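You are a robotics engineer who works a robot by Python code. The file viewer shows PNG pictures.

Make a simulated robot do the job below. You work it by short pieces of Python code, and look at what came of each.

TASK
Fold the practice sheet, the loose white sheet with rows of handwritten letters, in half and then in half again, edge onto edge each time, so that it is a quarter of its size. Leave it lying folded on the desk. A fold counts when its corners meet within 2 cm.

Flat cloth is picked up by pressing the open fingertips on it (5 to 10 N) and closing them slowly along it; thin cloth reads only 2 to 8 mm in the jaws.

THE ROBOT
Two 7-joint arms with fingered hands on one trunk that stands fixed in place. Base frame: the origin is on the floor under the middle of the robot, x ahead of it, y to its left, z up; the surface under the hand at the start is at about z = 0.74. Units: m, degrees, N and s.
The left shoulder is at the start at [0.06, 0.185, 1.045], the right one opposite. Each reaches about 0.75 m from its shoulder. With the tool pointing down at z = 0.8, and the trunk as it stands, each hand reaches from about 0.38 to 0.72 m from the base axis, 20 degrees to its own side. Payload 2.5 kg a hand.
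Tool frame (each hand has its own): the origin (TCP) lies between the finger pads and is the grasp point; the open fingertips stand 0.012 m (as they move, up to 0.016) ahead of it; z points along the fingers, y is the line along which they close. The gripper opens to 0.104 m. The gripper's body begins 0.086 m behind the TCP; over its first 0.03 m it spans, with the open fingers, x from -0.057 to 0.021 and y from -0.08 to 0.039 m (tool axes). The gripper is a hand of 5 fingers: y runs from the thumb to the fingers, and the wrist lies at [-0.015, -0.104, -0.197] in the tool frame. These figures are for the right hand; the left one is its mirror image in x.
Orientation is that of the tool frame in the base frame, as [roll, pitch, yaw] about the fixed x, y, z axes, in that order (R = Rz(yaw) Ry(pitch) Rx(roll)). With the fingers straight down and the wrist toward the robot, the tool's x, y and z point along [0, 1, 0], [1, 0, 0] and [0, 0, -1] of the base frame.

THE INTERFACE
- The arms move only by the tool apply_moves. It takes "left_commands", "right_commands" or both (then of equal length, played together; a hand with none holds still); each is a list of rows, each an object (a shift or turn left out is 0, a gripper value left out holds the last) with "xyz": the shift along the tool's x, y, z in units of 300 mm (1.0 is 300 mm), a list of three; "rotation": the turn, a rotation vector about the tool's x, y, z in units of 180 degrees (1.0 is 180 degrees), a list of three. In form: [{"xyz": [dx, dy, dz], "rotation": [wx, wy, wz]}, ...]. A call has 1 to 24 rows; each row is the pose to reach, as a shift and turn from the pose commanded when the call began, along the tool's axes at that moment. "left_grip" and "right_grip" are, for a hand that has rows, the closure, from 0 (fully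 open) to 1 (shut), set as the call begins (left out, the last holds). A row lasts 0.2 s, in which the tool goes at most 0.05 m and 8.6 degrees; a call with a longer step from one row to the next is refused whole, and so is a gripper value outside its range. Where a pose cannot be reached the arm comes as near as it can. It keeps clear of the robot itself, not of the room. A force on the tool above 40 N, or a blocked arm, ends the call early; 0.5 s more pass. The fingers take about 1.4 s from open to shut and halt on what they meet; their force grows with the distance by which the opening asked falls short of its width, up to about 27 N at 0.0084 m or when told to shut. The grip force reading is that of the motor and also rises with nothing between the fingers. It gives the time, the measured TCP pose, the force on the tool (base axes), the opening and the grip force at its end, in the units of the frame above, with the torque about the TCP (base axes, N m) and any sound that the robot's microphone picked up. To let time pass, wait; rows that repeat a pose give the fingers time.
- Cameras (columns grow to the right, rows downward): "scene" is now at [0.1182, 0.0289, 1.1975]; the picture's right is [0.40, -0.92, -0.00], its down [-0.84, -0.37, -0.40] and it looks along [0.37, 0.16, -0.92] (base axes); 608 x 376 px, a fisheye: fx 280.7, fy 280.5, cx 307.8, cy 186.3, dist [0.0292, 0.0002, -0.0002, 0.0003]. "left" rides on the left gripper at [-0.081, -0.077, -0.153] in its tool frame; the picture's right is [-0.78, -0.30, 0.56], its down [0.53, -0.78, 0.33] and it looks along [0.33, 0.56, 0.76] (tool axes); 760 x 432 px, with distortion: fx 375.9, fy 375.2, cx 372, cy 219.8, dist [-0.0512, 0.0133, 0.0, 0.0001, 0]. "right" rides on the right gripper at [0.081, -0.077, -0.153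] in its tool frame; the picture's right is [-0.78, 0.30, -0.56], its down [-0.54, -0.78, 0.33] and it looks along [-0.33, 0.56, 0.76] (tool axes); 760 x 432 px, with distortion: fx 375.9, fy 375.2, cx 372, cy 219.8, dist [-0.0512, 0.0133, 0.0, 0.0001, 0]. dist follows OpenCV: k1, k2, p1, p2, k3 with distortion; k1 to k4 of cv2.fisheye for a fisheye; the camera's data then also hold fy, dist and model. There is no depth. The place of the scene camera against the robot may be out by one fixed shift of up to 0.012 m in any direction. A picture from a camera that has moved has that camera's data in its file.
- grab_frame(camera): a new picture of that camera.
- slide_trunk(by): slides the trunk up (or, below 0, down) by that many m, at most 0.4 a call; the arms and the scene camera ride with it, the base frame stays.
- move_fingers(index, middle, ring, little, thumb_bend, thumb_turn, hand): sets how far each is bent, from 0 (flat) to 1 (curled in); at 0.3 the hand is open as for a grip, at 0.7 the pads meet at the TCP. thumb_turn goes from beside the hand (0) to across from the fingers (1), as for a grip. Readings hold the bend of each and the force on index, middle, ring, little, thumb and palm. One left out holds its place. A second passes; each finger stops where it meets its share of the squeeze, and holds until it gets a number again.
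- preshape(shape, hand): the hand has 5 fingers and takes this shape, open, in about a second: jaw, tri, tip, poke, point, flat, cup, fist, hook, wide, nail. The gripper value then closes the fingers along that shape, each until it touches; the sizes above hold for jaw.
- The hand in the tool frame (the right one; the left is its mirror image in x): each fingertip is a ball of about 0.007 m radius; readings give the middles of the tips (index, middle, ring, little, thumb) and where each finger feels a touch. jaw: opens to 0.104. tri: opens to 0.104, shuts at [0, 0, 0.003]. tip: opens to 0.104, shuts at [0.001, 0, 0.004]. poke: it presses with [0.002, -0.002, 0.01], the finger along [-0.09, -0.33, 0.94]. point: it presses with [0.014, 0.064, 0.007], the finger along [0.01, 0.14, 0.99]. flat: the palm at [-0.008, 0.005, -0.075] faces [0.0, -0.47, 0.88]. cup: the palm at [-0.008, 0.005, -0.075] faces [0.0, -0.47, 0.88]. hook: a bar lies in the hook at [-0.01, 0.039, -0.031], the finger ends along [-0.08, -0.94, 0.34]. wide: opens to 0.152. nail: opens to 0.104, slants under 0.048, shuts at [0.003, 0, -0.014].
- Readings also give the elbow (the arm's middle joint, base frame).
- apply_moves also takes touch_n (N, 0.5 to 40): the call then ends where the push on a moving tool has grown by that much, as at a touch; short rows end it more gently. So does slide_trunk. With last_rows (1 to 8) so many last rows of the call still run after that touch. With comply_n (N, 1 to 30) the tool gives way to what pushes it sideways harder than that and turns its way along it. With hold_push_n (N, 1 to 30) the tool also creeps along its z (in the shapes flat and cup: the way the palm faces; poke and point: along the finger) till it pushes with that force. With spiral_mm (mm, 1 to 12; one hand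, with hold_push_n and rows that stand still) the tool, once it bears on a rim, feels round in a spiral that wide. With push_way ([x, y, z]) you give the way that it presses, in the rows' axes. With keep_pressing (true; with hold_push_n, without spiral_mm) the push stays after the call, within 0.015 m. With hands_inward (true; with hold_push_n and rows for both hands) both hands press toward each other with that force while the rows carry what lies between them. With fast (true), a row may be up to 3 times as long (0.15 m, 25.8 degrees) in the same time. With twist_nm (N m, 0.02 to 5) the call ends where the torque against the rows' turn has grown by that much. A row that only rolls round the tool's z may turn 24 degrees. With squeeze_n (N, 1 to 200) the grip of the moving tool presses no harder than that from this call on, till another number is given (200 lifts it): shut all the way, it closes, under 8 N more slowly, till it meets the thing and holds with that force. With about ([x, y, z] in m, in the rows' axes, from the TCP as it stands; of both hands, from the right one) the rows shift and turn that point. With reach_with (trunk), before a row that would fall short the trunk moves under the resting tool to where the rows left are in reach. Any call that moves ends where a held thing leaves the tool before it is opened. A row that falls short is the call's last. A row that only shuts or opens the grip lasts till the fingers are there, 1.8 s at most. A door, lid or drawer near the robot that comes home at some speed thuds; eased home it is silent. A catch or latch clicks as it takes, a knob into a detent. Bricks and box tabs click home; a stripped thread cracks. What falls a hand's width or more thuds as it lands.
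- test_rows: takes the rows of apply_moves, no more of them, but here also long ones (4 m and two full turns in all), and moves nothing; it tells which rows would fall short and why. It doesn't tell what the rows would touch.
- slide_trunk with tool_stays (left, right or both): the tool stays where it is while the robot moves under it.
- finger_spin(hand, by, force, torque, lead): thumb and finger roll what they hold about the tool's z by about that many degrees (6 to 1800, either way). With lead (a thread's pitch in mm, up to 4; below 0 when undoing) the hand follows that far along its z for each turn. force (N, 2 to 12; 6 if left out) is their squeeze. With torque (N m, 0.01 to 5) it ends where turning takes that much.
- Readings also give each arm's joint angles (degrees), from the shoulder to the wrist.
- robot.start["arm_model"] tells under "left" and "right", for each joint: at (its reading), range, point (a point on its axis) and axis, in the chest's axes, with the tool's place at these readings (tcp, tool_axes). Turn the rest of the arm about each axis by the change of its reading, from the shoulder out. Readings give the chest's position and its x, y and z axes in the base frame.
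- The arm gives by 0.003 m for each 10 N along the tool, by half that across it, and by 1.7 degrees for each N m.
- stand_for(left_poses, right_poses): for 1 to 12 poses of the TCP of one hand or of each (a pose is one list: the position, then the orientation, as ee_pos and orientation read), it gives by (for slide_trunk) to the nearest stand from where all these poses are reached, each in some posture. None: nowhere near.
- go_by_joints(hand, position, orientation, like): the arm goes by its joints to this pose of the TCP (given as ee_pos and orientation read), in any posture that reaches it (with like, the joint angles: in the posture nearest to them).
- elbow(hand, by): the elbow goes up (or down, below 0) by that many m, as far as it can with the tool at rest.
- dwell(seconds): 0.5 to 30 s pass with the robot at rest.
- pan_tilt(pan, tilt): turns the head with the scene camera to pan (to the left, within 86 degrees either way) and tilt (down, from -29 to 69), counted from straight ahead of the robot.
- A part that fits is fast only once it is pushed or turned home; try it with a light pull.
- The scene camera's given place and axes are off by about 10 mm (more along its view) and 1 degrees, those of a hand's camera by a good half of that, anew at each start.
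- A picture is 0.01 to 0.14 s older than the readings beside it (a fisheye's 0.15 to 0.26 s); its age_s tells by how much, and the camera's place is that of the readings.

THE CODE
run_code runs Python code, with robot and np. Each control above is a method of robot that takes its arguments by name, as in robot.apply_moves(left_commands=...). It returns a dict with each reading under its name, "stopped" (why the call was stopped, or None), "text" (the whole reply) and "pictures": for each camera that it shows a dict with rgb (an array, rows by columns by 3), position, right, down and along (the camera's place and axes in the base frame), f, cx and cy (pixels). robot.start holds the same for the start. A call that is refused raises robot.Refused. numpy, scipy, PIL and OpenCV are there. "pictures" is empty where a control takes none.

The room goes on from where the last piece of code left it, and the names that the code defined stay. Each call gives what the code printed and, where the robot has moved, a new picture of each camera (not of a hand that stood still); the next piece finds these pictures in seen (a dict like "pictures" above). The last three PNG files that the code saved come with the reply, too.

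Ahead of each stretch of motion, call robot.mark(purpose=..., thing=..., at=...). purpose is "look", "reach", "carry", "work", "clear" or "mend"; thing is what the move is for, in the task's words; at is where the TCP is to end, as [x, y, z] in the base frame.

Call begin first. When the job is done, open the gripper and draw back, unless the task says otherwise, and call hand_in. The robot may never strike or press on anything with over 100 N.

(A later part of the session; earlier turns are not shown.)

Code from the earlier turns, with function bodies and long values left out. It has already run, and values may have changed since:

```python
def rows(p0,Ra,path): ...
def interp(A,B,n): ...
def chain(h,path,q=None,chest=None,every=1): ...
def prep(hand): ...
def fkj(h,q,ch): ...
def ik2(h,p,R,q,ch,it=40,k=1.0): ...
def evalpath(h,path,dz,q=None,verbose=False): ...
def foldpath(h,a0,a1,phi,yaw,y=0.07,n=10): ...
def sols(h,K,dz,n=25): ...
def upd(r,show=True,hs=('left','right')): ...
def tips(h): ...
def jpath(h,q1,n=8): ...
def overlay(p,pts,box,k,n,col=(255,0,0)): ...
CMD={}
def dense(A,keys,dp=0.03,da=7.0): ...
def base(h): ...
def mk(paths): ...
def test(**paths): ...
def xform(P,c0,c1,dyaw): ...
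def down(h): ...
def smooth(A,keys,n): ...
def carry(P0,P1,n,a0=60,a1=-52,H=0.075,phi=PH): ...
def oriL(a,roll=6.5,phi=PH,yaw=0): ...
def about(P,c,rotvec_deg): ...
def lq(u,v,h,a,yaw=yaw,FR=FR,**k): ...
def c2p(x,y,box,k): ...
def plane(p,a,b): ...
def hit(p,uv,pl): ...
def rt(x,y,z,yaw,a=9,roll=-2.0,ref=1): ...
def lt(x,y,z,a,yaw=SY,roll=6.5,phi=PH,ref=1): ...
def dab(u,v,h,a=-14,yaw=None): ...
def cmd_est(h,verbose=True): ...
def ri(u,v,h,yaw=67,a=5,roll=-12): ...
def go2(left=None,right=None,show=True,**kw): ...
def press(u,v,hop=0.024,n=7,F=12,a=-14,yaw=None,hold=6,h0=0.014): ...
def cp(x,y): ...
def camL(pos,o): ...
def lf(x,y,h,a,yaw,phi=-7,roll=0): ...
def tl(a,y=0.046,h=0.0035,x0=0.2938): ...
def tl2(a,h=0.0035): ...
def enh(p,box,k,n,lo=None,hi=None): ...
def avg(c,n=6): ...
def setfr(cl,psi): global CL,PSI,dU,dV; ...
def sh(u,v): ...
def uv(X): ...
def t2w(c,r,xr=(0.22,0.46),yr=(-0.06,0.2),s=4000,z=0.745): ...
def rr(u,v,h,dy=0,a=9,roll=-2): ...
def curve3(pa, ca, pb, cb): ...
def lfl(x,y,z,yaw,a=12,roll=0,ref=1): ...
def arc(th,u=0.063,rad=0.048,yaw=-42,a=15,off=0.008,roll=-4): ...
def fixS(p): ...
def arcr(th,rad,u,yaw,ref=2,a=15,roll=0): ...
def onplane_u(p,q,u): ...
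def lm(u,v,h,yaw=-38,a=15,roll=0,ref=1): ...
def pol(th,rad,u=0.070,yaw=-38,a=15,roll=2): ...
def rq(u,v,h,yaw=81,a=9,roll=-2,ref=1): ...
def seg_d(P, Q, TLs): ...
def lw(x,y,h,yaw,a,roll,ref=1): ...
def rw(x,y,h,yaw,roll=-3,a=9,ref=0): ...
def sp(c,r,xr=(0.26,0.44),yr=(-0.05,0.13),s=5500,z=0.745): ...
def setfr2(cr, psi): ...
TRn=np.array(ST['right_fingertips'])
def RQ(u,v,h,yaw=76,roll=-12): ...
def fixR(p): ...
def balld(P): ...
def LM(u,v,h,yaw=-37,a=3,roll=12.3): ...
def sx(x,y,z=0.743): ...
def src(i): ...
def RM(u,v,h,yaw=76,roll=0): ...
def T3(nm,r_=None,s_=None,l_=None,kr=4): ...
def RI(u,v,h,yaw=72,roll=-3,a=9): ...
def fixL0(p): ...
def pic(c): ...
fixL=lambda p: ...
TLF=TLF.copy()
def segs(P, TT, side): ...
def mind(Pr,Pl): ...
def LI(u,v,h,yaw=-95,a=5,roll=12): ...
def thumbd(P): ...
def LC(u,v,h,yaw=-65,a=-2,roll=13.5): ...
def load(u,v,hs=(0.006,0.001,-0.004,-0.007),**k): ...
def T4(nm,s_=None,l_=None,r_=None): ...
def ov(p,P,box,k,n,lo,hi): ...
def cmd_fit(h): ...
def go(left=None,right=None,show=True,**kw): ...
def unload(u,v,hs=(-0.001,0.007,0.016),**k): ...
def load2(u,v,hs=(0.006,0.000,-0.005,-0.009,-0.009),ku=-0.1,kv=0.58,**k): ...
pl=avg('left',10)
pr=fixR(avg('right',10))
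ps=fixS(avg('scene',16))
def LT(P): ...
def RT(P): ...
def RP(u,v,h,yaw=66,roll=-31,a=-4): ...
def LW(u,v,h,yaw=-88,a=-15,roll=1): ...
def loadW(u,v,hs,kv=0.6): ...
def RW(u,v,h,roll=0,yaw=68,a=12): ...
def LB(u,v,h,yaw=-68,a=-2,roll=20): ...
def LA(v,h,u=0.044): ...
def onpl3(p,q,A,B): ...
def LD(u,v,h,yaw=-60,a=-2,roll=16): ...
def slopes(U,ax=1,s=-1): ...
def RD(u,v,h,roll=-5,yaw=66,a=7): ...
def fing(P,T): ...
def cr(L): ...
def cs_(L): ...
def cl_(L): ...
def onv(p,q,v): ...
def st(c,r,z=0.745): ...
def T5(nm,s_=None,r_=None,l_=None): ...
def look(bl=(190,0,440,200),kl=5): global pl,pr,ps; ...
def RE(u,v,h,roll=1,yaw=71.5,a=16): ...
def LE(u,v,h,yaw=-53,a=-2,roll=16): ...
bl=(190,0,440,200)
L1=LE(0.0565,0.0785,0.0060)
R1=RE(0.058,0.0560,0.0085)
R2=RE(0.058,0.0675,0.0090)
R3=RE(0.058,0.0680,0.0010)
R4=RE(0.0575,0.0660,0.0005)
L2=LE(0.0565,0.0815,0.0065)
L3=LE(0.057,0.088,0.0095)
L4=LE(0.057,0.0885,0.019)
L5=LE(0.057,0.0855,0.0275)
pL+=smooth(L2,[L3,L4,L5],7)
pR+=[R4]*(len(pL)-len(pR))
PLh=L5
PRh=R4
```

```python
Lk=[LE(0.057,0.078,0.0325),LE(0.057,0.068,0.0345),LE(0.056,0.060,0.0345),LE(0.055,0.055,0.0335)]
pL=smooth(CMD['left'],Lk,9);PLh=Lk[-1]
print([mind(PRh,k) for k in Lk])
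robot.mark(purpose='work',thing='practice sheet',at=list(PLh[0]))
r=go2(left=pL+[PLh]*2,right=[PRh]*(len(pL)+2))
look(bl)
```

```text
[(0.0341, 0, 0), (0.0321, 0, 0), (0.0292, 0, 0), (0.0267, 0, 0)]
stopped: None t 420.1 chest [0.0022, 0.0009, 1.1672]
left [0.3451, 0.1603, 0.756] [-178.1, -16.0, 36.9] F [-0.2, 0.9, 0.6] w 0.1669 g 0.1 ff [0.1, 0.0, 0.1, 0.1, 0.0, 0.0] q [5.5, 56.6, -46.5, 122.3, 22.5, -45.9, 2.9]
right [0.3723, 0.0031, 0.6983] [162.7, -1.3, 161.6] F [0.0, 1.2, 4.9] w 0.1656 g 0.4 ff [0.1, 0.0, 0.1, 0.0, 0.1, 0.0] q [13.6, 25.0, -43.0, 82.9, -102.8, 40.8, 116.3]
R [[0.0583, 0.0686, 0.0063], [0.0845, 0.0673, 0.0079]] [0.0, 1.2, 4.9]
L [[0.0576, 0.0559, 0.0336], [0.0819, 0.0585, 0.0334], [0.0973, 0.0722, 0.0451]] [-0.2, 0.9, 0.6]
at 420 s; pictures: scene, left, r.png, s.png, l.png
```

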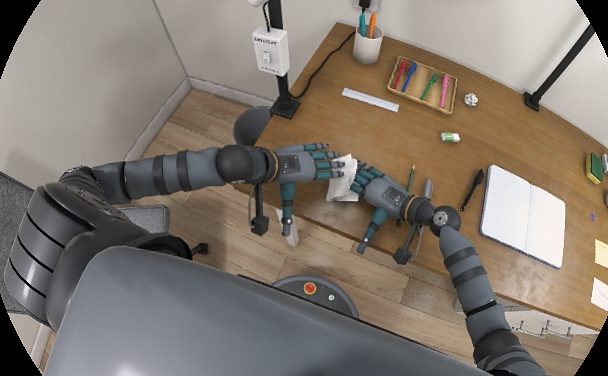

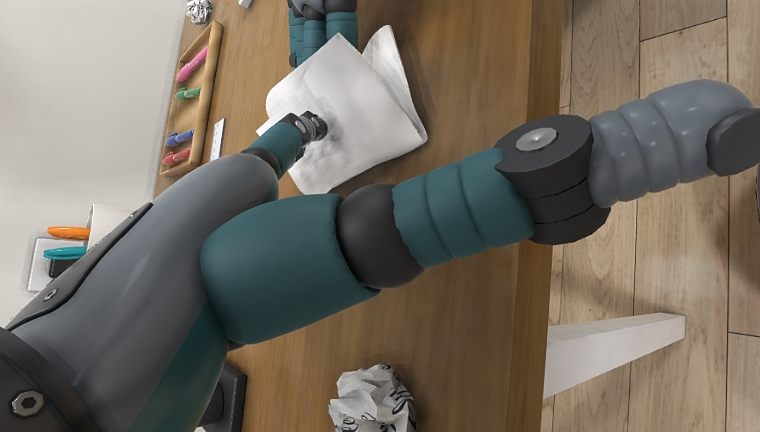

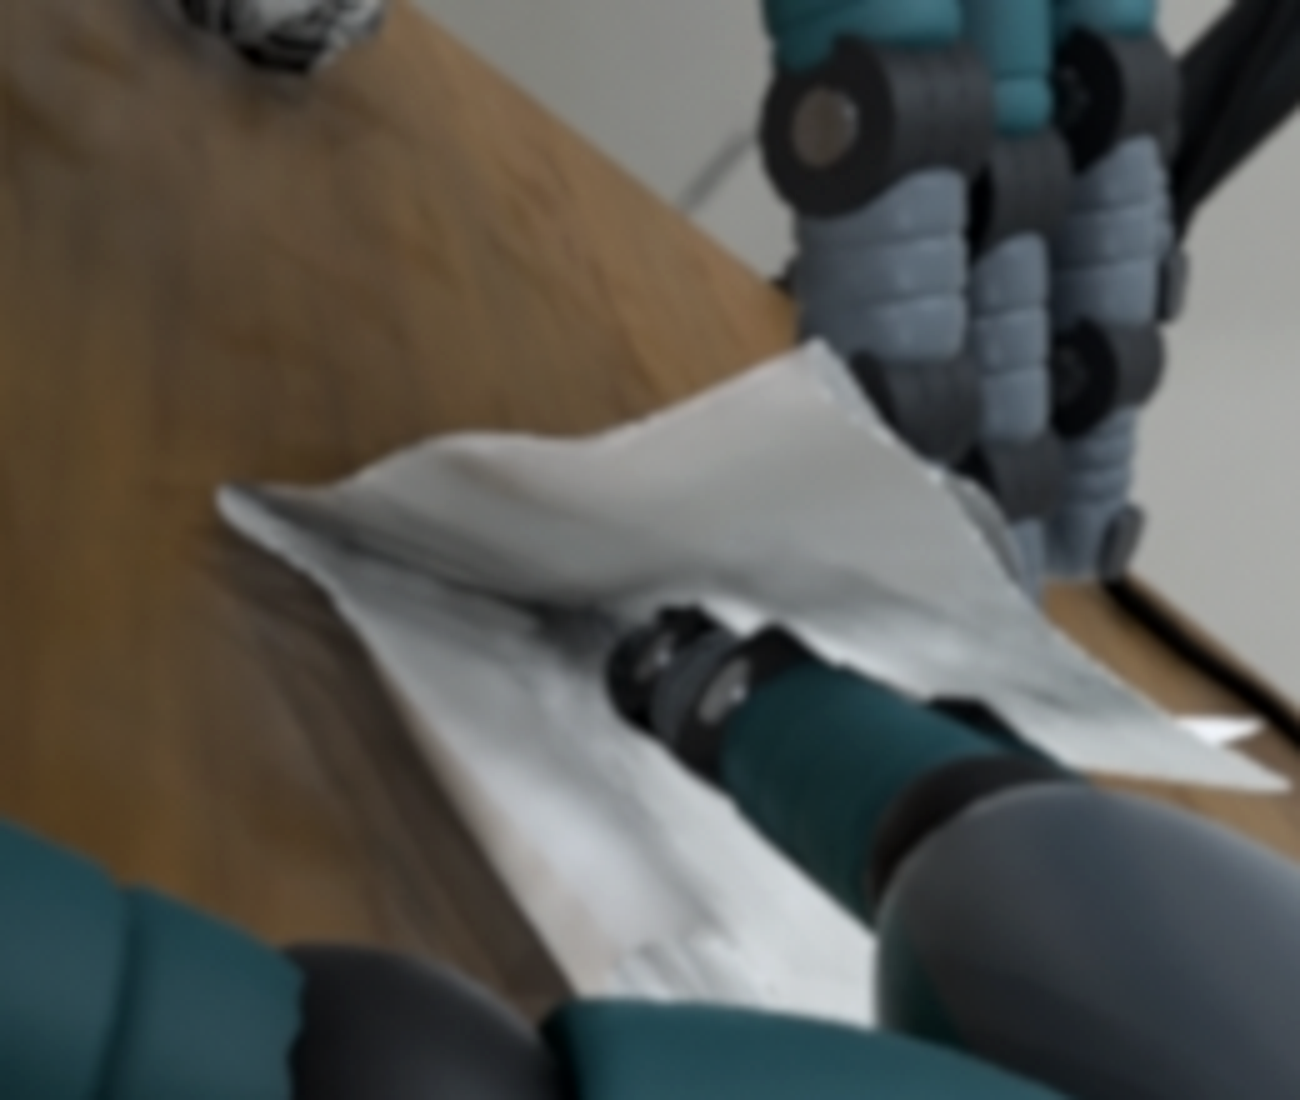

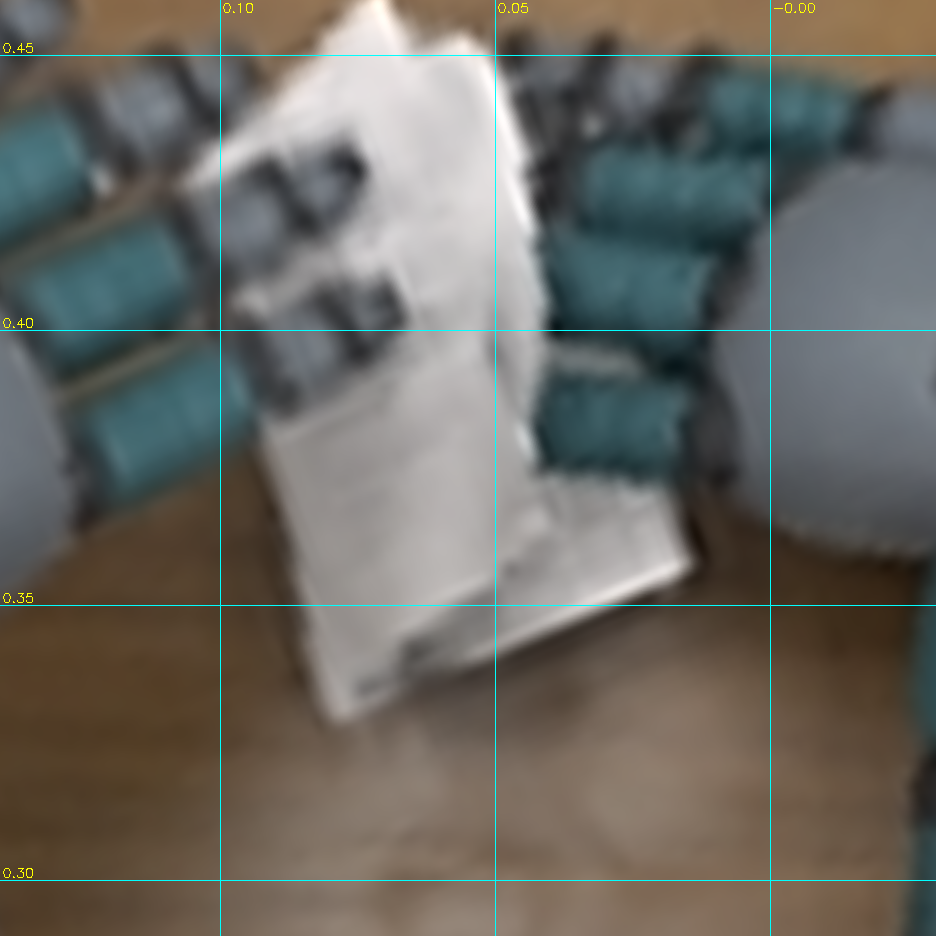

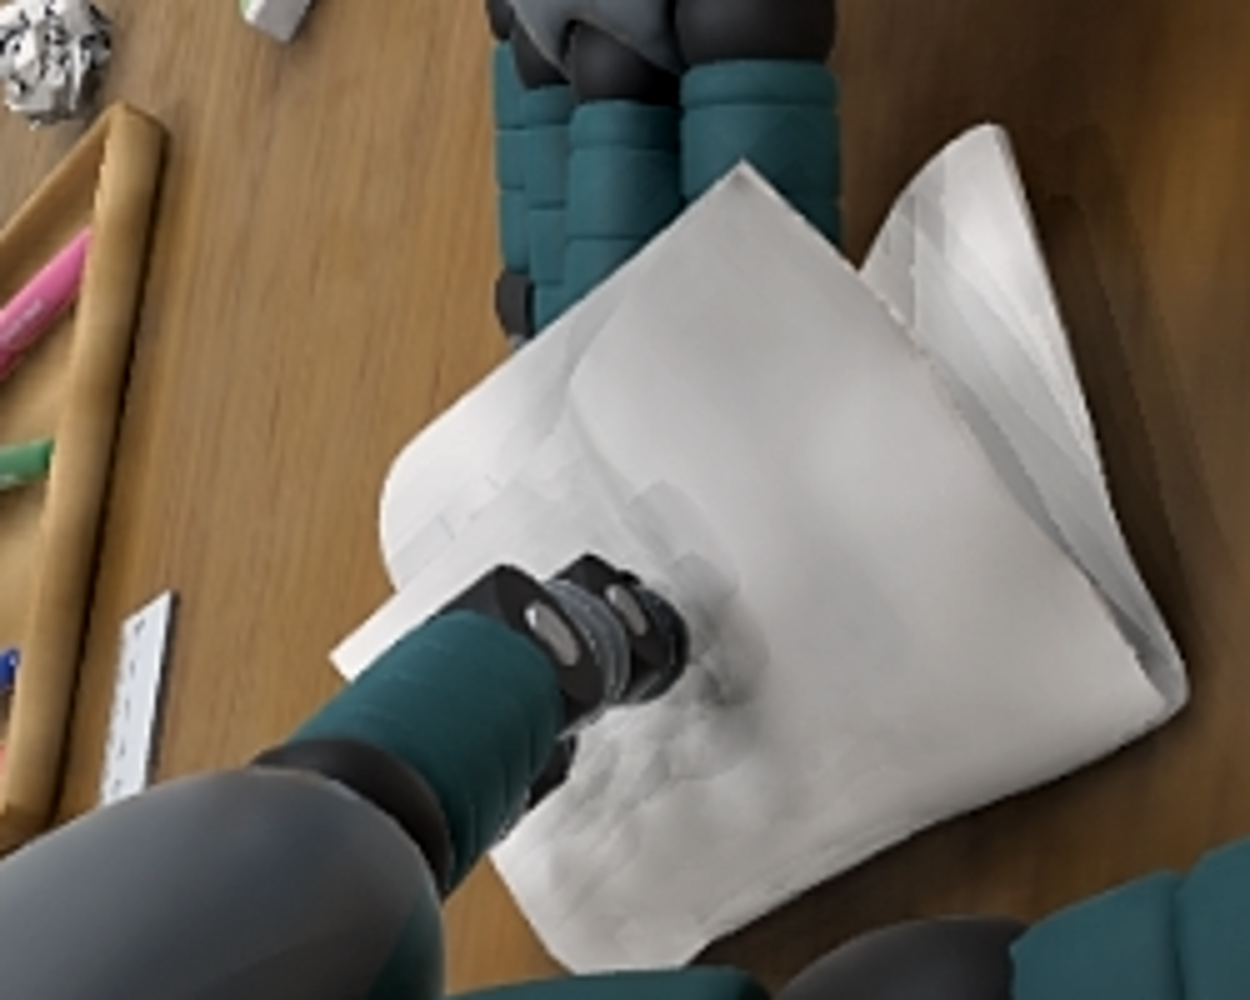

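```python
Lk=[LE(0.055,0.0545,0.0300),LE(0.055,0.0545,0.0255)]
pL=dense(CMD['left'],Lk,dp=0.002);PLh=Lk[-1]
print([mind(PRh,k) for k in Lk])
robot.mark(purpose='work',thing='practice sheet',at=list(PLh[0]))
r=go2(left=pL+[PLh]*2,right=[PRh]*(len(pL)+2))
bl=(220,10,460,220)
look(bl)
```

```text
[(0.0233, 0, 0), (0.0191, 0, 0)]
stopped: None t 422.0 chest [0.0012, 0.0016, 1.1674]
left [0.3437, 0.1585, 0.7489] [-179.5, -16.2, 37.2] F [-3.1, 3.9, 8.1] w 0.1681 g 0.1 ff [0.0, 0.0, 0.1, 0.1, 0.0, 0.0] q [4.4, 56.3, -46.4, 120.9, 21.3, -43.1, 3.0]
right [0.3732, 0.0034, 0.7008] [162.2, -1.6, 161.4] F [1.3, 0.0, 5.7] w 0.1648 g 1.0 ff [0.9, 0.1, 0.0, 0.1, 0.0, 0.1] q [13.6, 25.0, -42.7, 82.6, -101.7, 40.8, 115.8]
R [[0.0598, 0.0671, 0.008], [0.0845, 0.0662, 0.008]] [1.3, 0.0, 5.7]
L [[0.0569, 0.0531, 0.0299], [0.0811, 0.0561, 0.0297], [0.0951, 0.0711, 0.0404]] [-3.1, 3.9, 8.1]
at 422 s; pictures: scene, left, r.png, s.png, l.png
```

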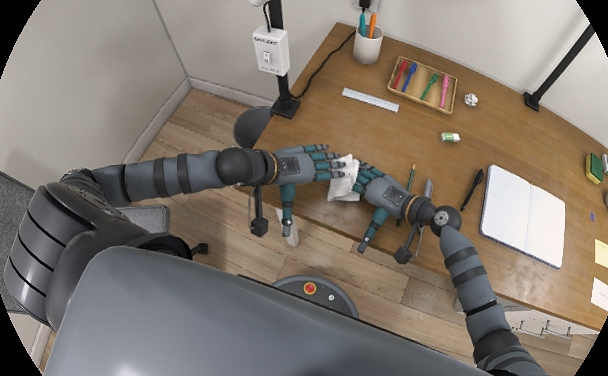

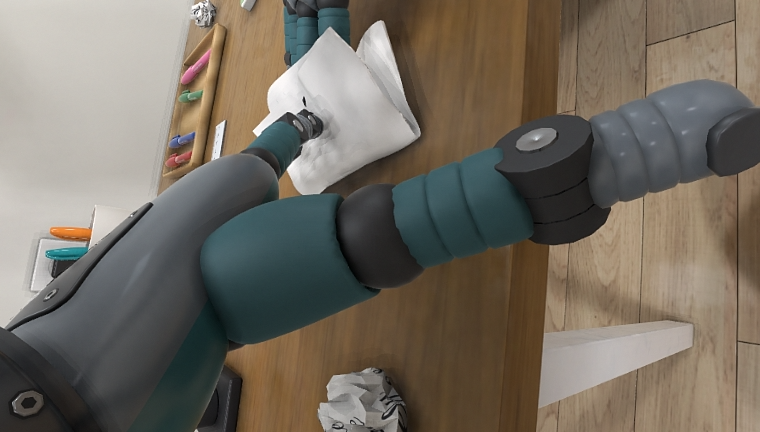

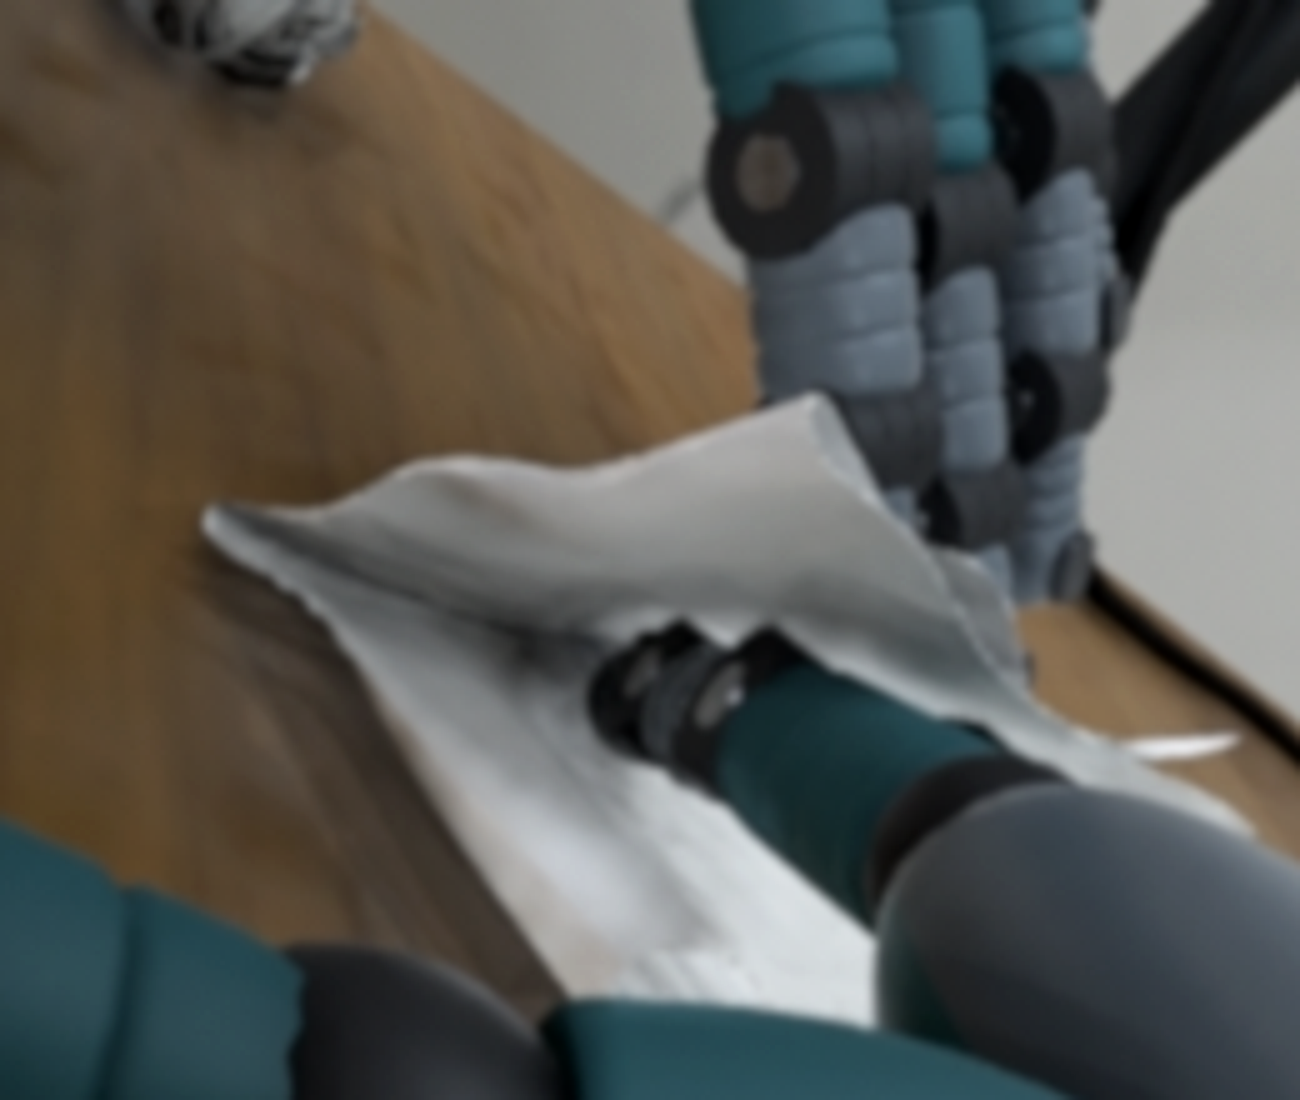

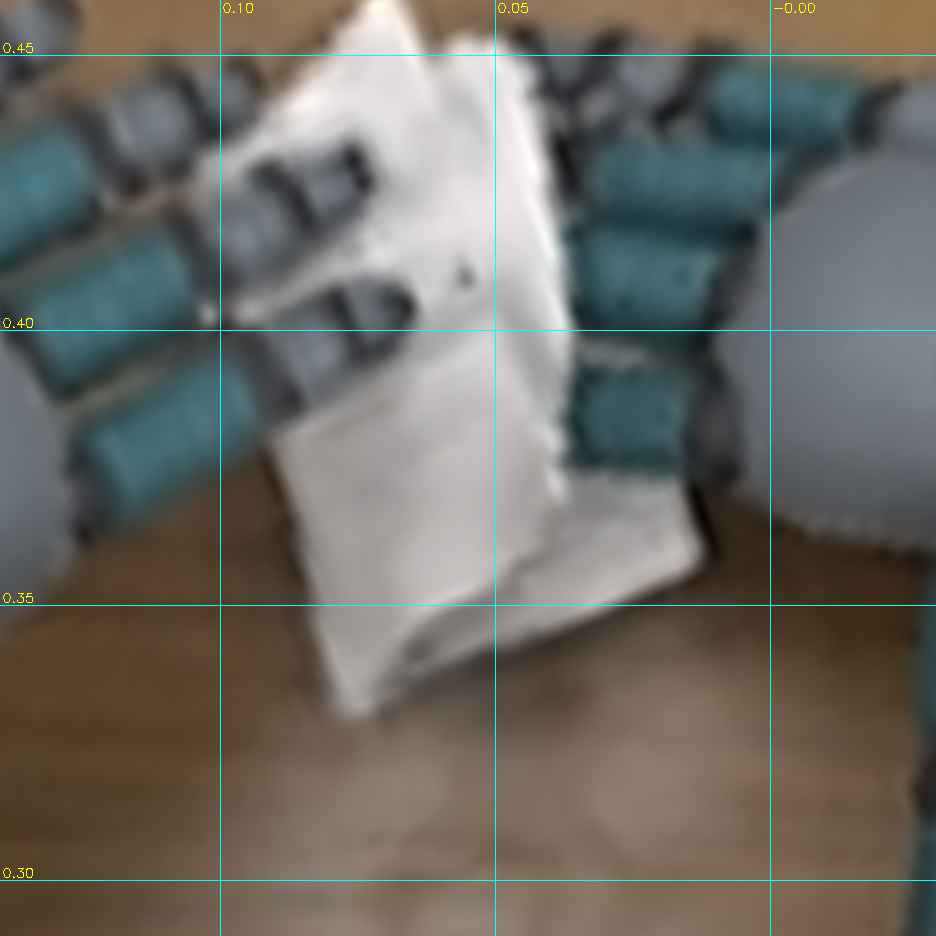

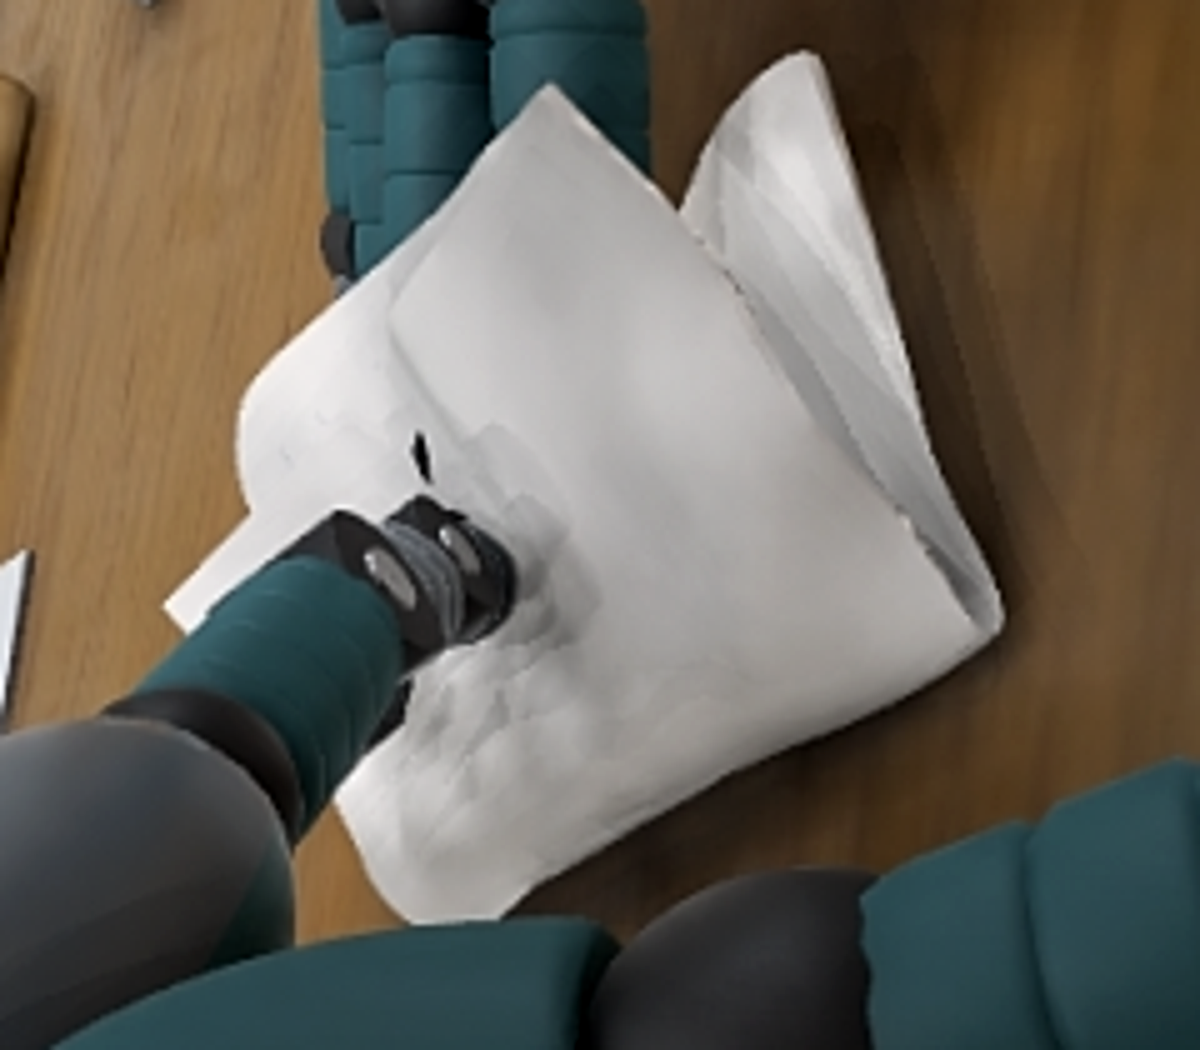

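```python
Lk=[LE(0.055,0.057,0.034),LE(0.052,0.070,0.040),LE(0.040,0.088,0.038),LE(0.022,0.094,0.028)]
pL=dense(CMD['left'],Lk[:1],dp=0.005)+smooth(Lk[0],Lk[1:],6);PLh=Lk[-1]
PRh=RE(0.0575,0.0665,0.0025)
print([(balld(k),thumbd(k)) for k in Lk])
robot.mark(purpose='clear',thing='practice sheet',at=list(PLh[0]))
r=go2(left=pL+[PLh],right=[PRh]*(len(pL)+1))
bl=(170,0,420,200)
look(bl)
```

```text
[(np.float64(0.11), np.float64(0.118)), (np.float64(0.106), np.float64(0.118)), (np.float64(0.09), np.float64(0.118)), (np.float64(0.074), np.float64(0.123))]
stopped: stopped in row 6 (left hand): the held thing left the tool; the commanded pose is now the measured one t 423.6 chest [0.003, 0.0005, 1.1683]
left [0.3344, 0.1785, 0.7626] [-177.9, -16.2, 36.9] F [0.1, 0.3, 0.5] w 0.1667 g 0.0 ff [0.0, 0.0, 0.1, 0.0, 0.0, 0.0] q [2.7, 62.2, -44.8, 124.9, 23.4, -43.1, 4.3]
right [0.3727, 0.004, 0.7013] [162.6, -1.6, 161.5] F [-0.1, -0.7, -0.1] w 0.1657 g 0.0 ff [0.0, 0.0, 0.0, 0.0, 0.0, 0.0] q [13.5, 25.3, -42.9, 83.9, -103.2, 41.0, 117.5]
stopped: None t 425.7 chest [0.0024, 0.0015, 1.1681]
left [0.3043, 0.191, 0.7498] [-178.2, -16.0, 37.0] F [-0.8, -0.4, 0.1] w 0.1667 g 0.1 ff [0.1, 0.1, 0.0, 0.0, 0.0, 0.0] q [-6.7, 66.3, -42.5, 126.2, 15.8, -36.6, 9.7]
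right [0.3737, 0.002, 0.701] [163.2, -1.1, 161.8] F [-0.2, -0.8, 2.5] w 0.1654 g 0.0 ff [0.0, 0.0, 0.1, 0.1, 0.0, 0.0] q [13.8, 25.3, -43.3, 83.6, -103.8, 41.2, 117.7]
R [[0.0592, 0.067, 0.0071], [0.0847, 0.0665, 0.0088]] [-0.2, -0.8, 2.5]
L [[0.0231, 0.0926, 0.0278], [0.0476, 0.0965, 0.0269], [0.0633, 0.1103, 0.0391]] [-0.8, -0.4, 0.1]
at 426 s; pictures: scene, left, r.png, s.png, l.png
```

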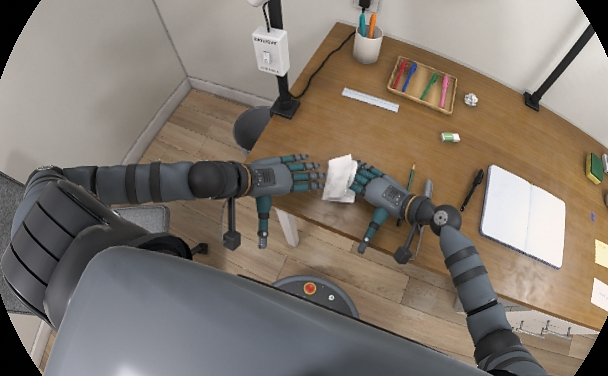

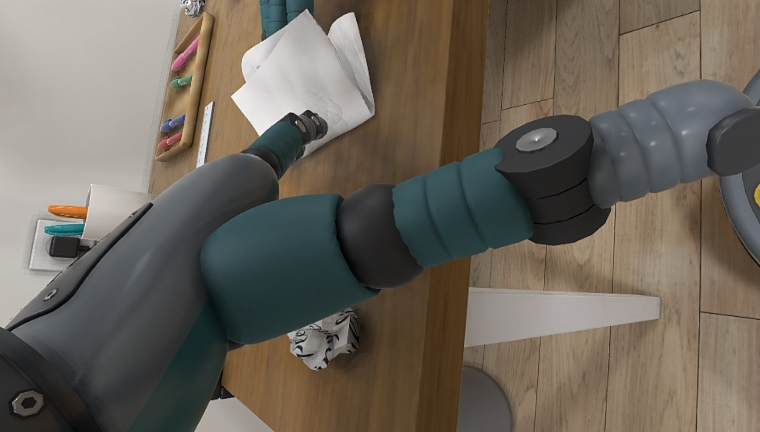

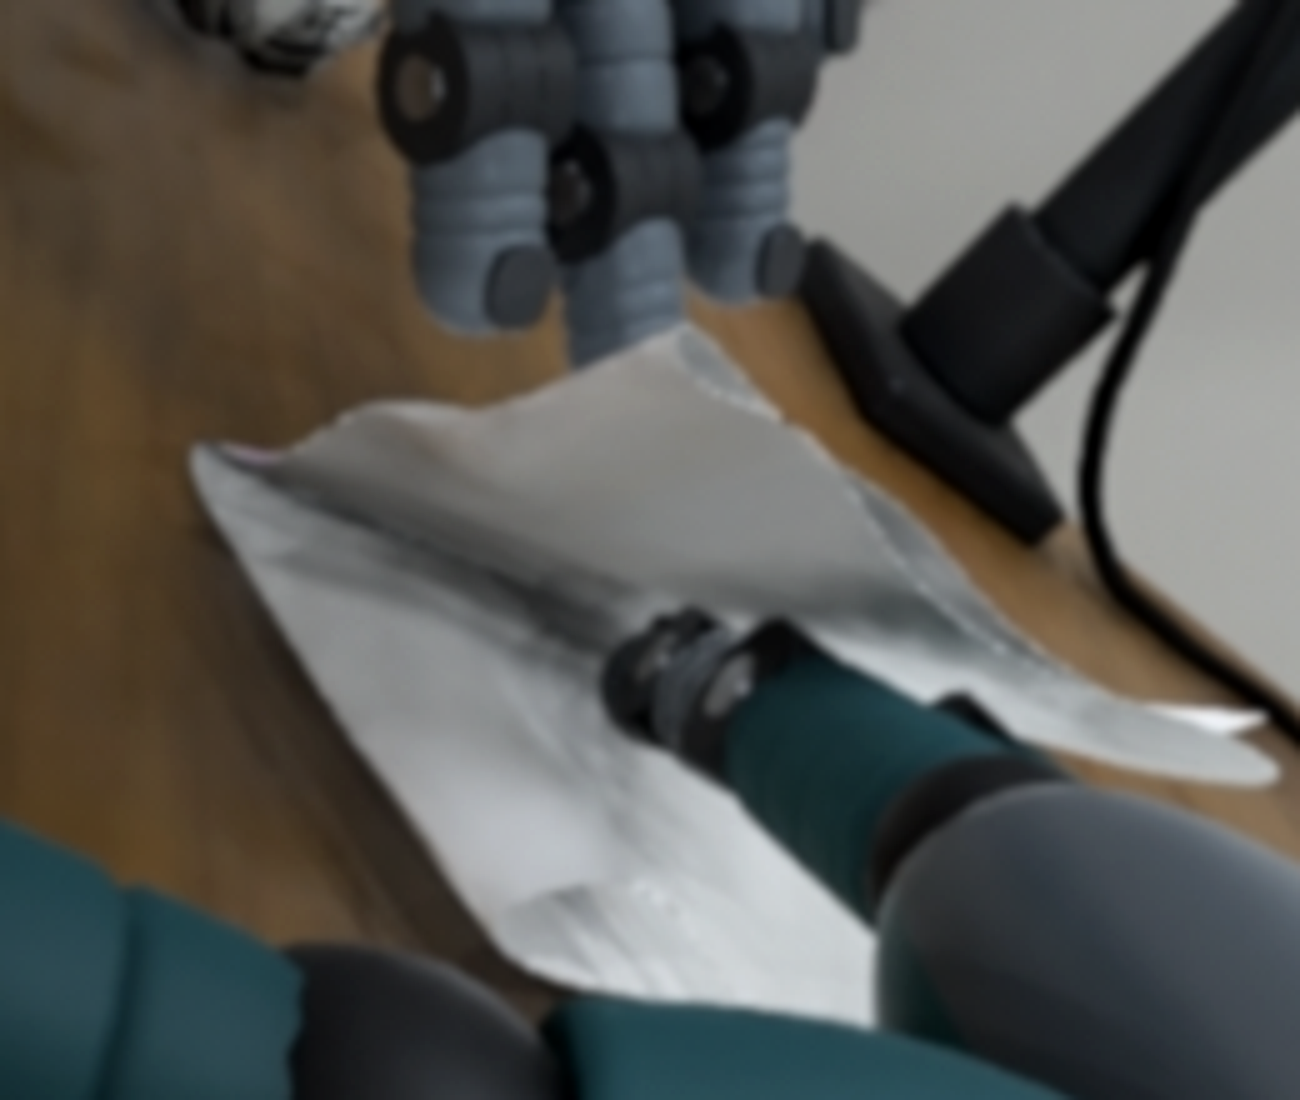

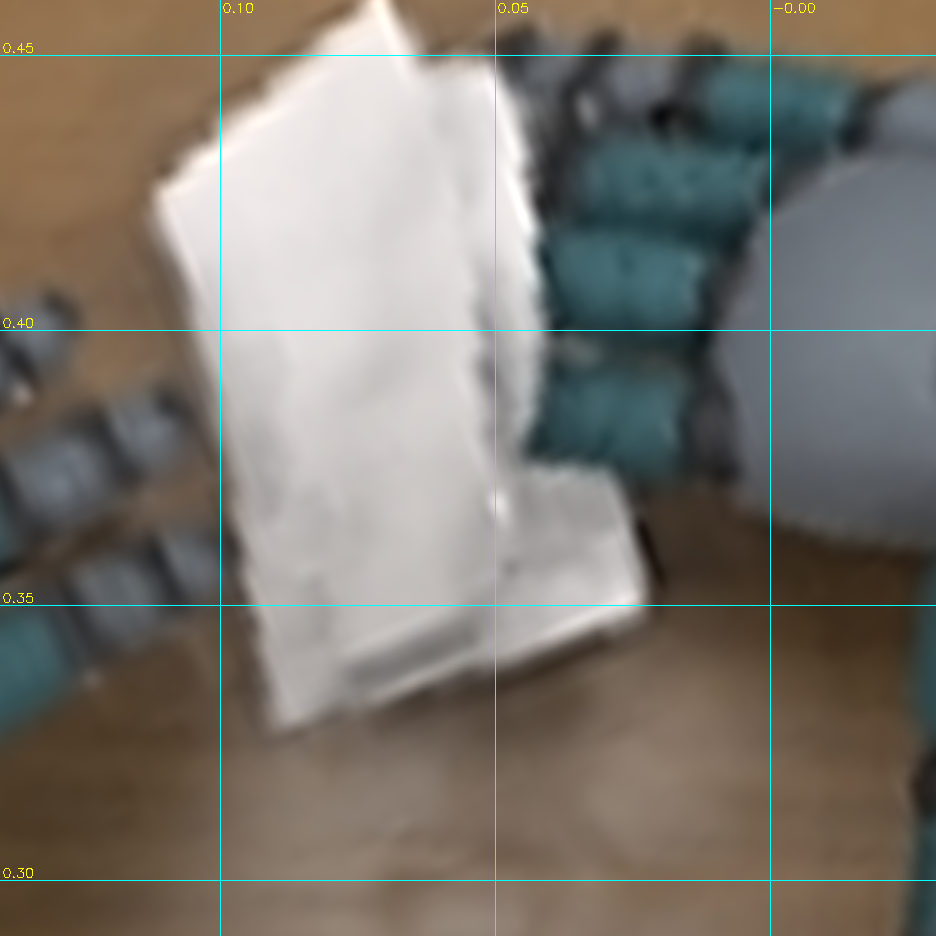

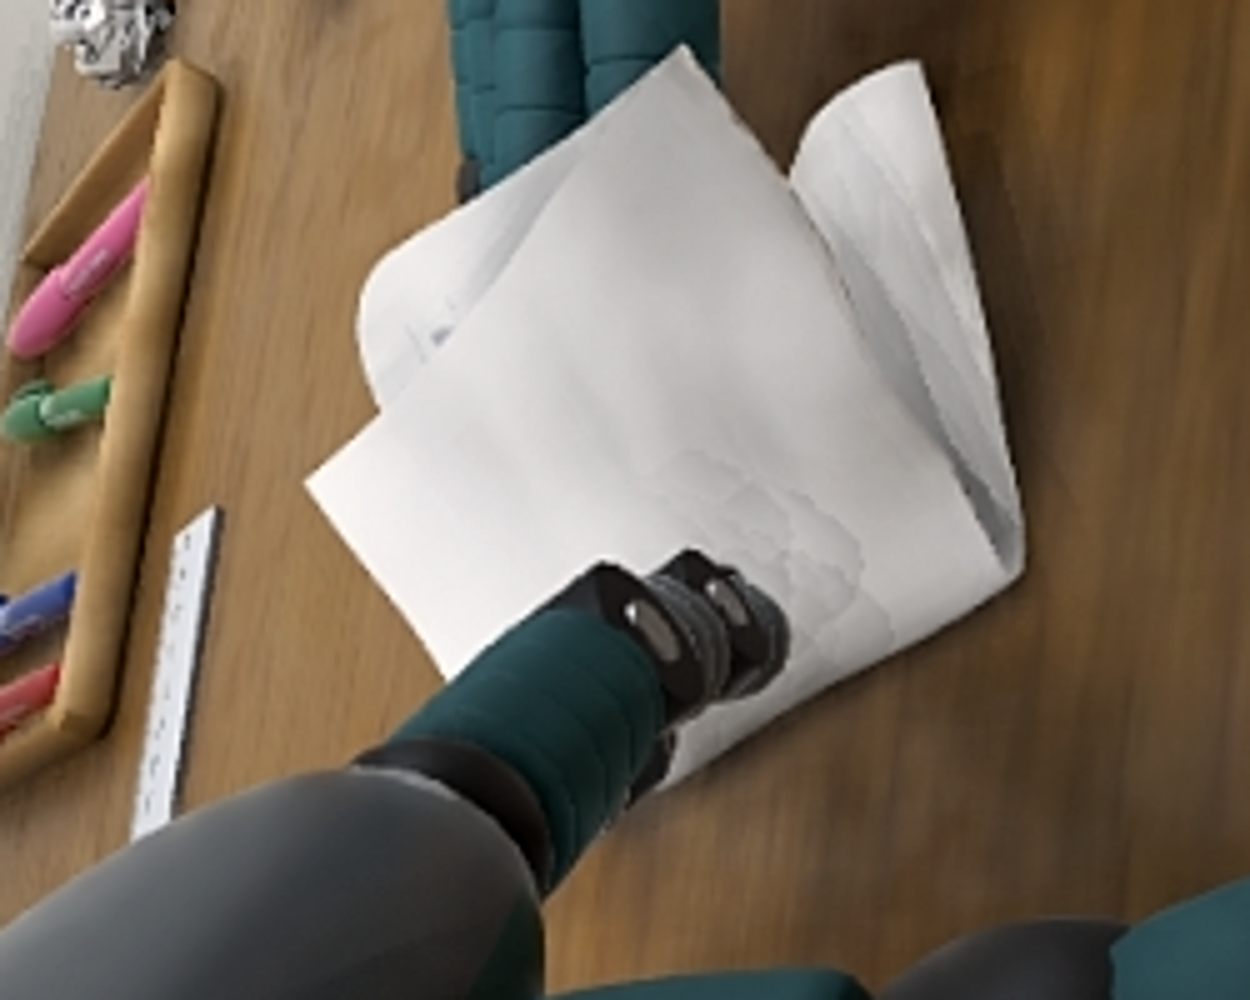

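```python
A_=T4('fold spine',s_=(277,728),l_=(1020,578),r_=(197,447))
T4('CR',s_=(648,612),l_=(918,62),r_=(503,950))
T4('CL',l_=(685,45),r_=(683,325))
T4('LL',s_=(378,-8),l_=(305,483),r_=(1268,716))
o=curve3(pl,cl_([(1020,578),(940,630),(860,672),(780,718),(700,768),(665,790)]),ps,cs_([(277,728),(255,620),(232,520),(212,420),(192,310),(155,200)]));print(np.round(np.c_[uv(o[:,:3]),o[:,3]],4))
o=curve3(pl,cl_([(305,483),(350,548),(400,615),(445,680)]),ps,cs_([(378,-8),(340,25),(300,60),(250,100),(210,135),(155,190)]));print(np.round(np.c_[uv(o[:,:3]),o[:,3]],4))
o=curve3(pr,cr([(197,447),(280,455),(330,420),(390,400),(480,412),(580,370),(683,325)]),pl,cl_([(1010,570),(985,530),(950,462),(890,380),(850,300),(790,180),(685,45)]));print(np.round(np.c_[uv(o[:,:3]),o[:,3]],4))
```

```text
fold spine [0.0011 0.0839 0.0019] [array([ 0.2, -0.2]), array([1. , 0.1]), array([ 0. , -0.8])]
CR [0.0056 0.0124 0.0114] [array([ 1. , -0.3]), array([3.2, 1.5]), array([ 1. , -4.6])]
CL [-0.0003  0.0382  0.0511] [array([-0.1, -0. ]), array([-0.1,  0. ])]
LL [0.1018 0.0405 0.0505] [array([ 0.9, -0.6]), array([ 1.3, -0.2]), array([-2.8, -2.7])]
[[0.0011 0.0842 0.0027 0.0931]
 [0.0164 0.0843 0.0022 0.02  ]
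 [0.031  0.0846 0.0036 0.0209]
 [0.0478 0.0848 0.0043 0.0634]
 [0.0683 0.0847 0.0039 0.0462]
 [0.078  0.0846 0.0037 0.0359]]
[[0.0973 0.0439 0.053  0.0189]
 [0.0968 0.052  0.0459 0.0158]
 [0.0974 0.0595 0.0375 0.0255]
 [0.0977 0.0674 0.0298 0.0079]]
[[ 0.0014  0.083   0.0027  8.3032]
 [ 0.003   0.0739  0.0097  0.0741]
 [ 0.0016  0.0688  0.0175  0.0437]
 [ 0.001   0.0626  0.0247  0.019 ]
 [ 0.0012  0.052   0.032   0.0916]
 [-0.0001  0.0441  0.0422  0.0194]
 [-0.0003  0.0382  0.0511  0.3258]]
at 426 s; pictures: none, as the robot has not moved
```

```python
import inspect
print(TRn,TLF)
look(bl)
```

```text
[[ 0.0114  0.0918 -0.0197]
 [-0.0111  0.1048 -0.0164]
 [-0.0319  0.0952 -0.0218]
 [-0.0531  0.0749 -0.0347]
 [ 0.1074 -0.0434 -0.0881]] [[-0.0119  0.0954 -0.0248]
 [ 0.0112  0.1066 -0.0195]
 [ 0.0333  0.0971 -0.0239]
 [ 0.0549  0.075  -0.0352]
 [-0.1084 -0.0412 -0.0865]]
R [[0.0592, 0.067, 0.0071], [0.0847, 0.0665, 0.0088]] [-0.2, -0.8, 2.5]
L [[0.0231, 0.0926, 0.0278], [0.0476, 0.0965, 0.0269], [0.0633, 0.1103, 0.0391]] [-0.8, -0.4, 0.1]
at 426 s; pictures: r.png, s.png, l.png
```

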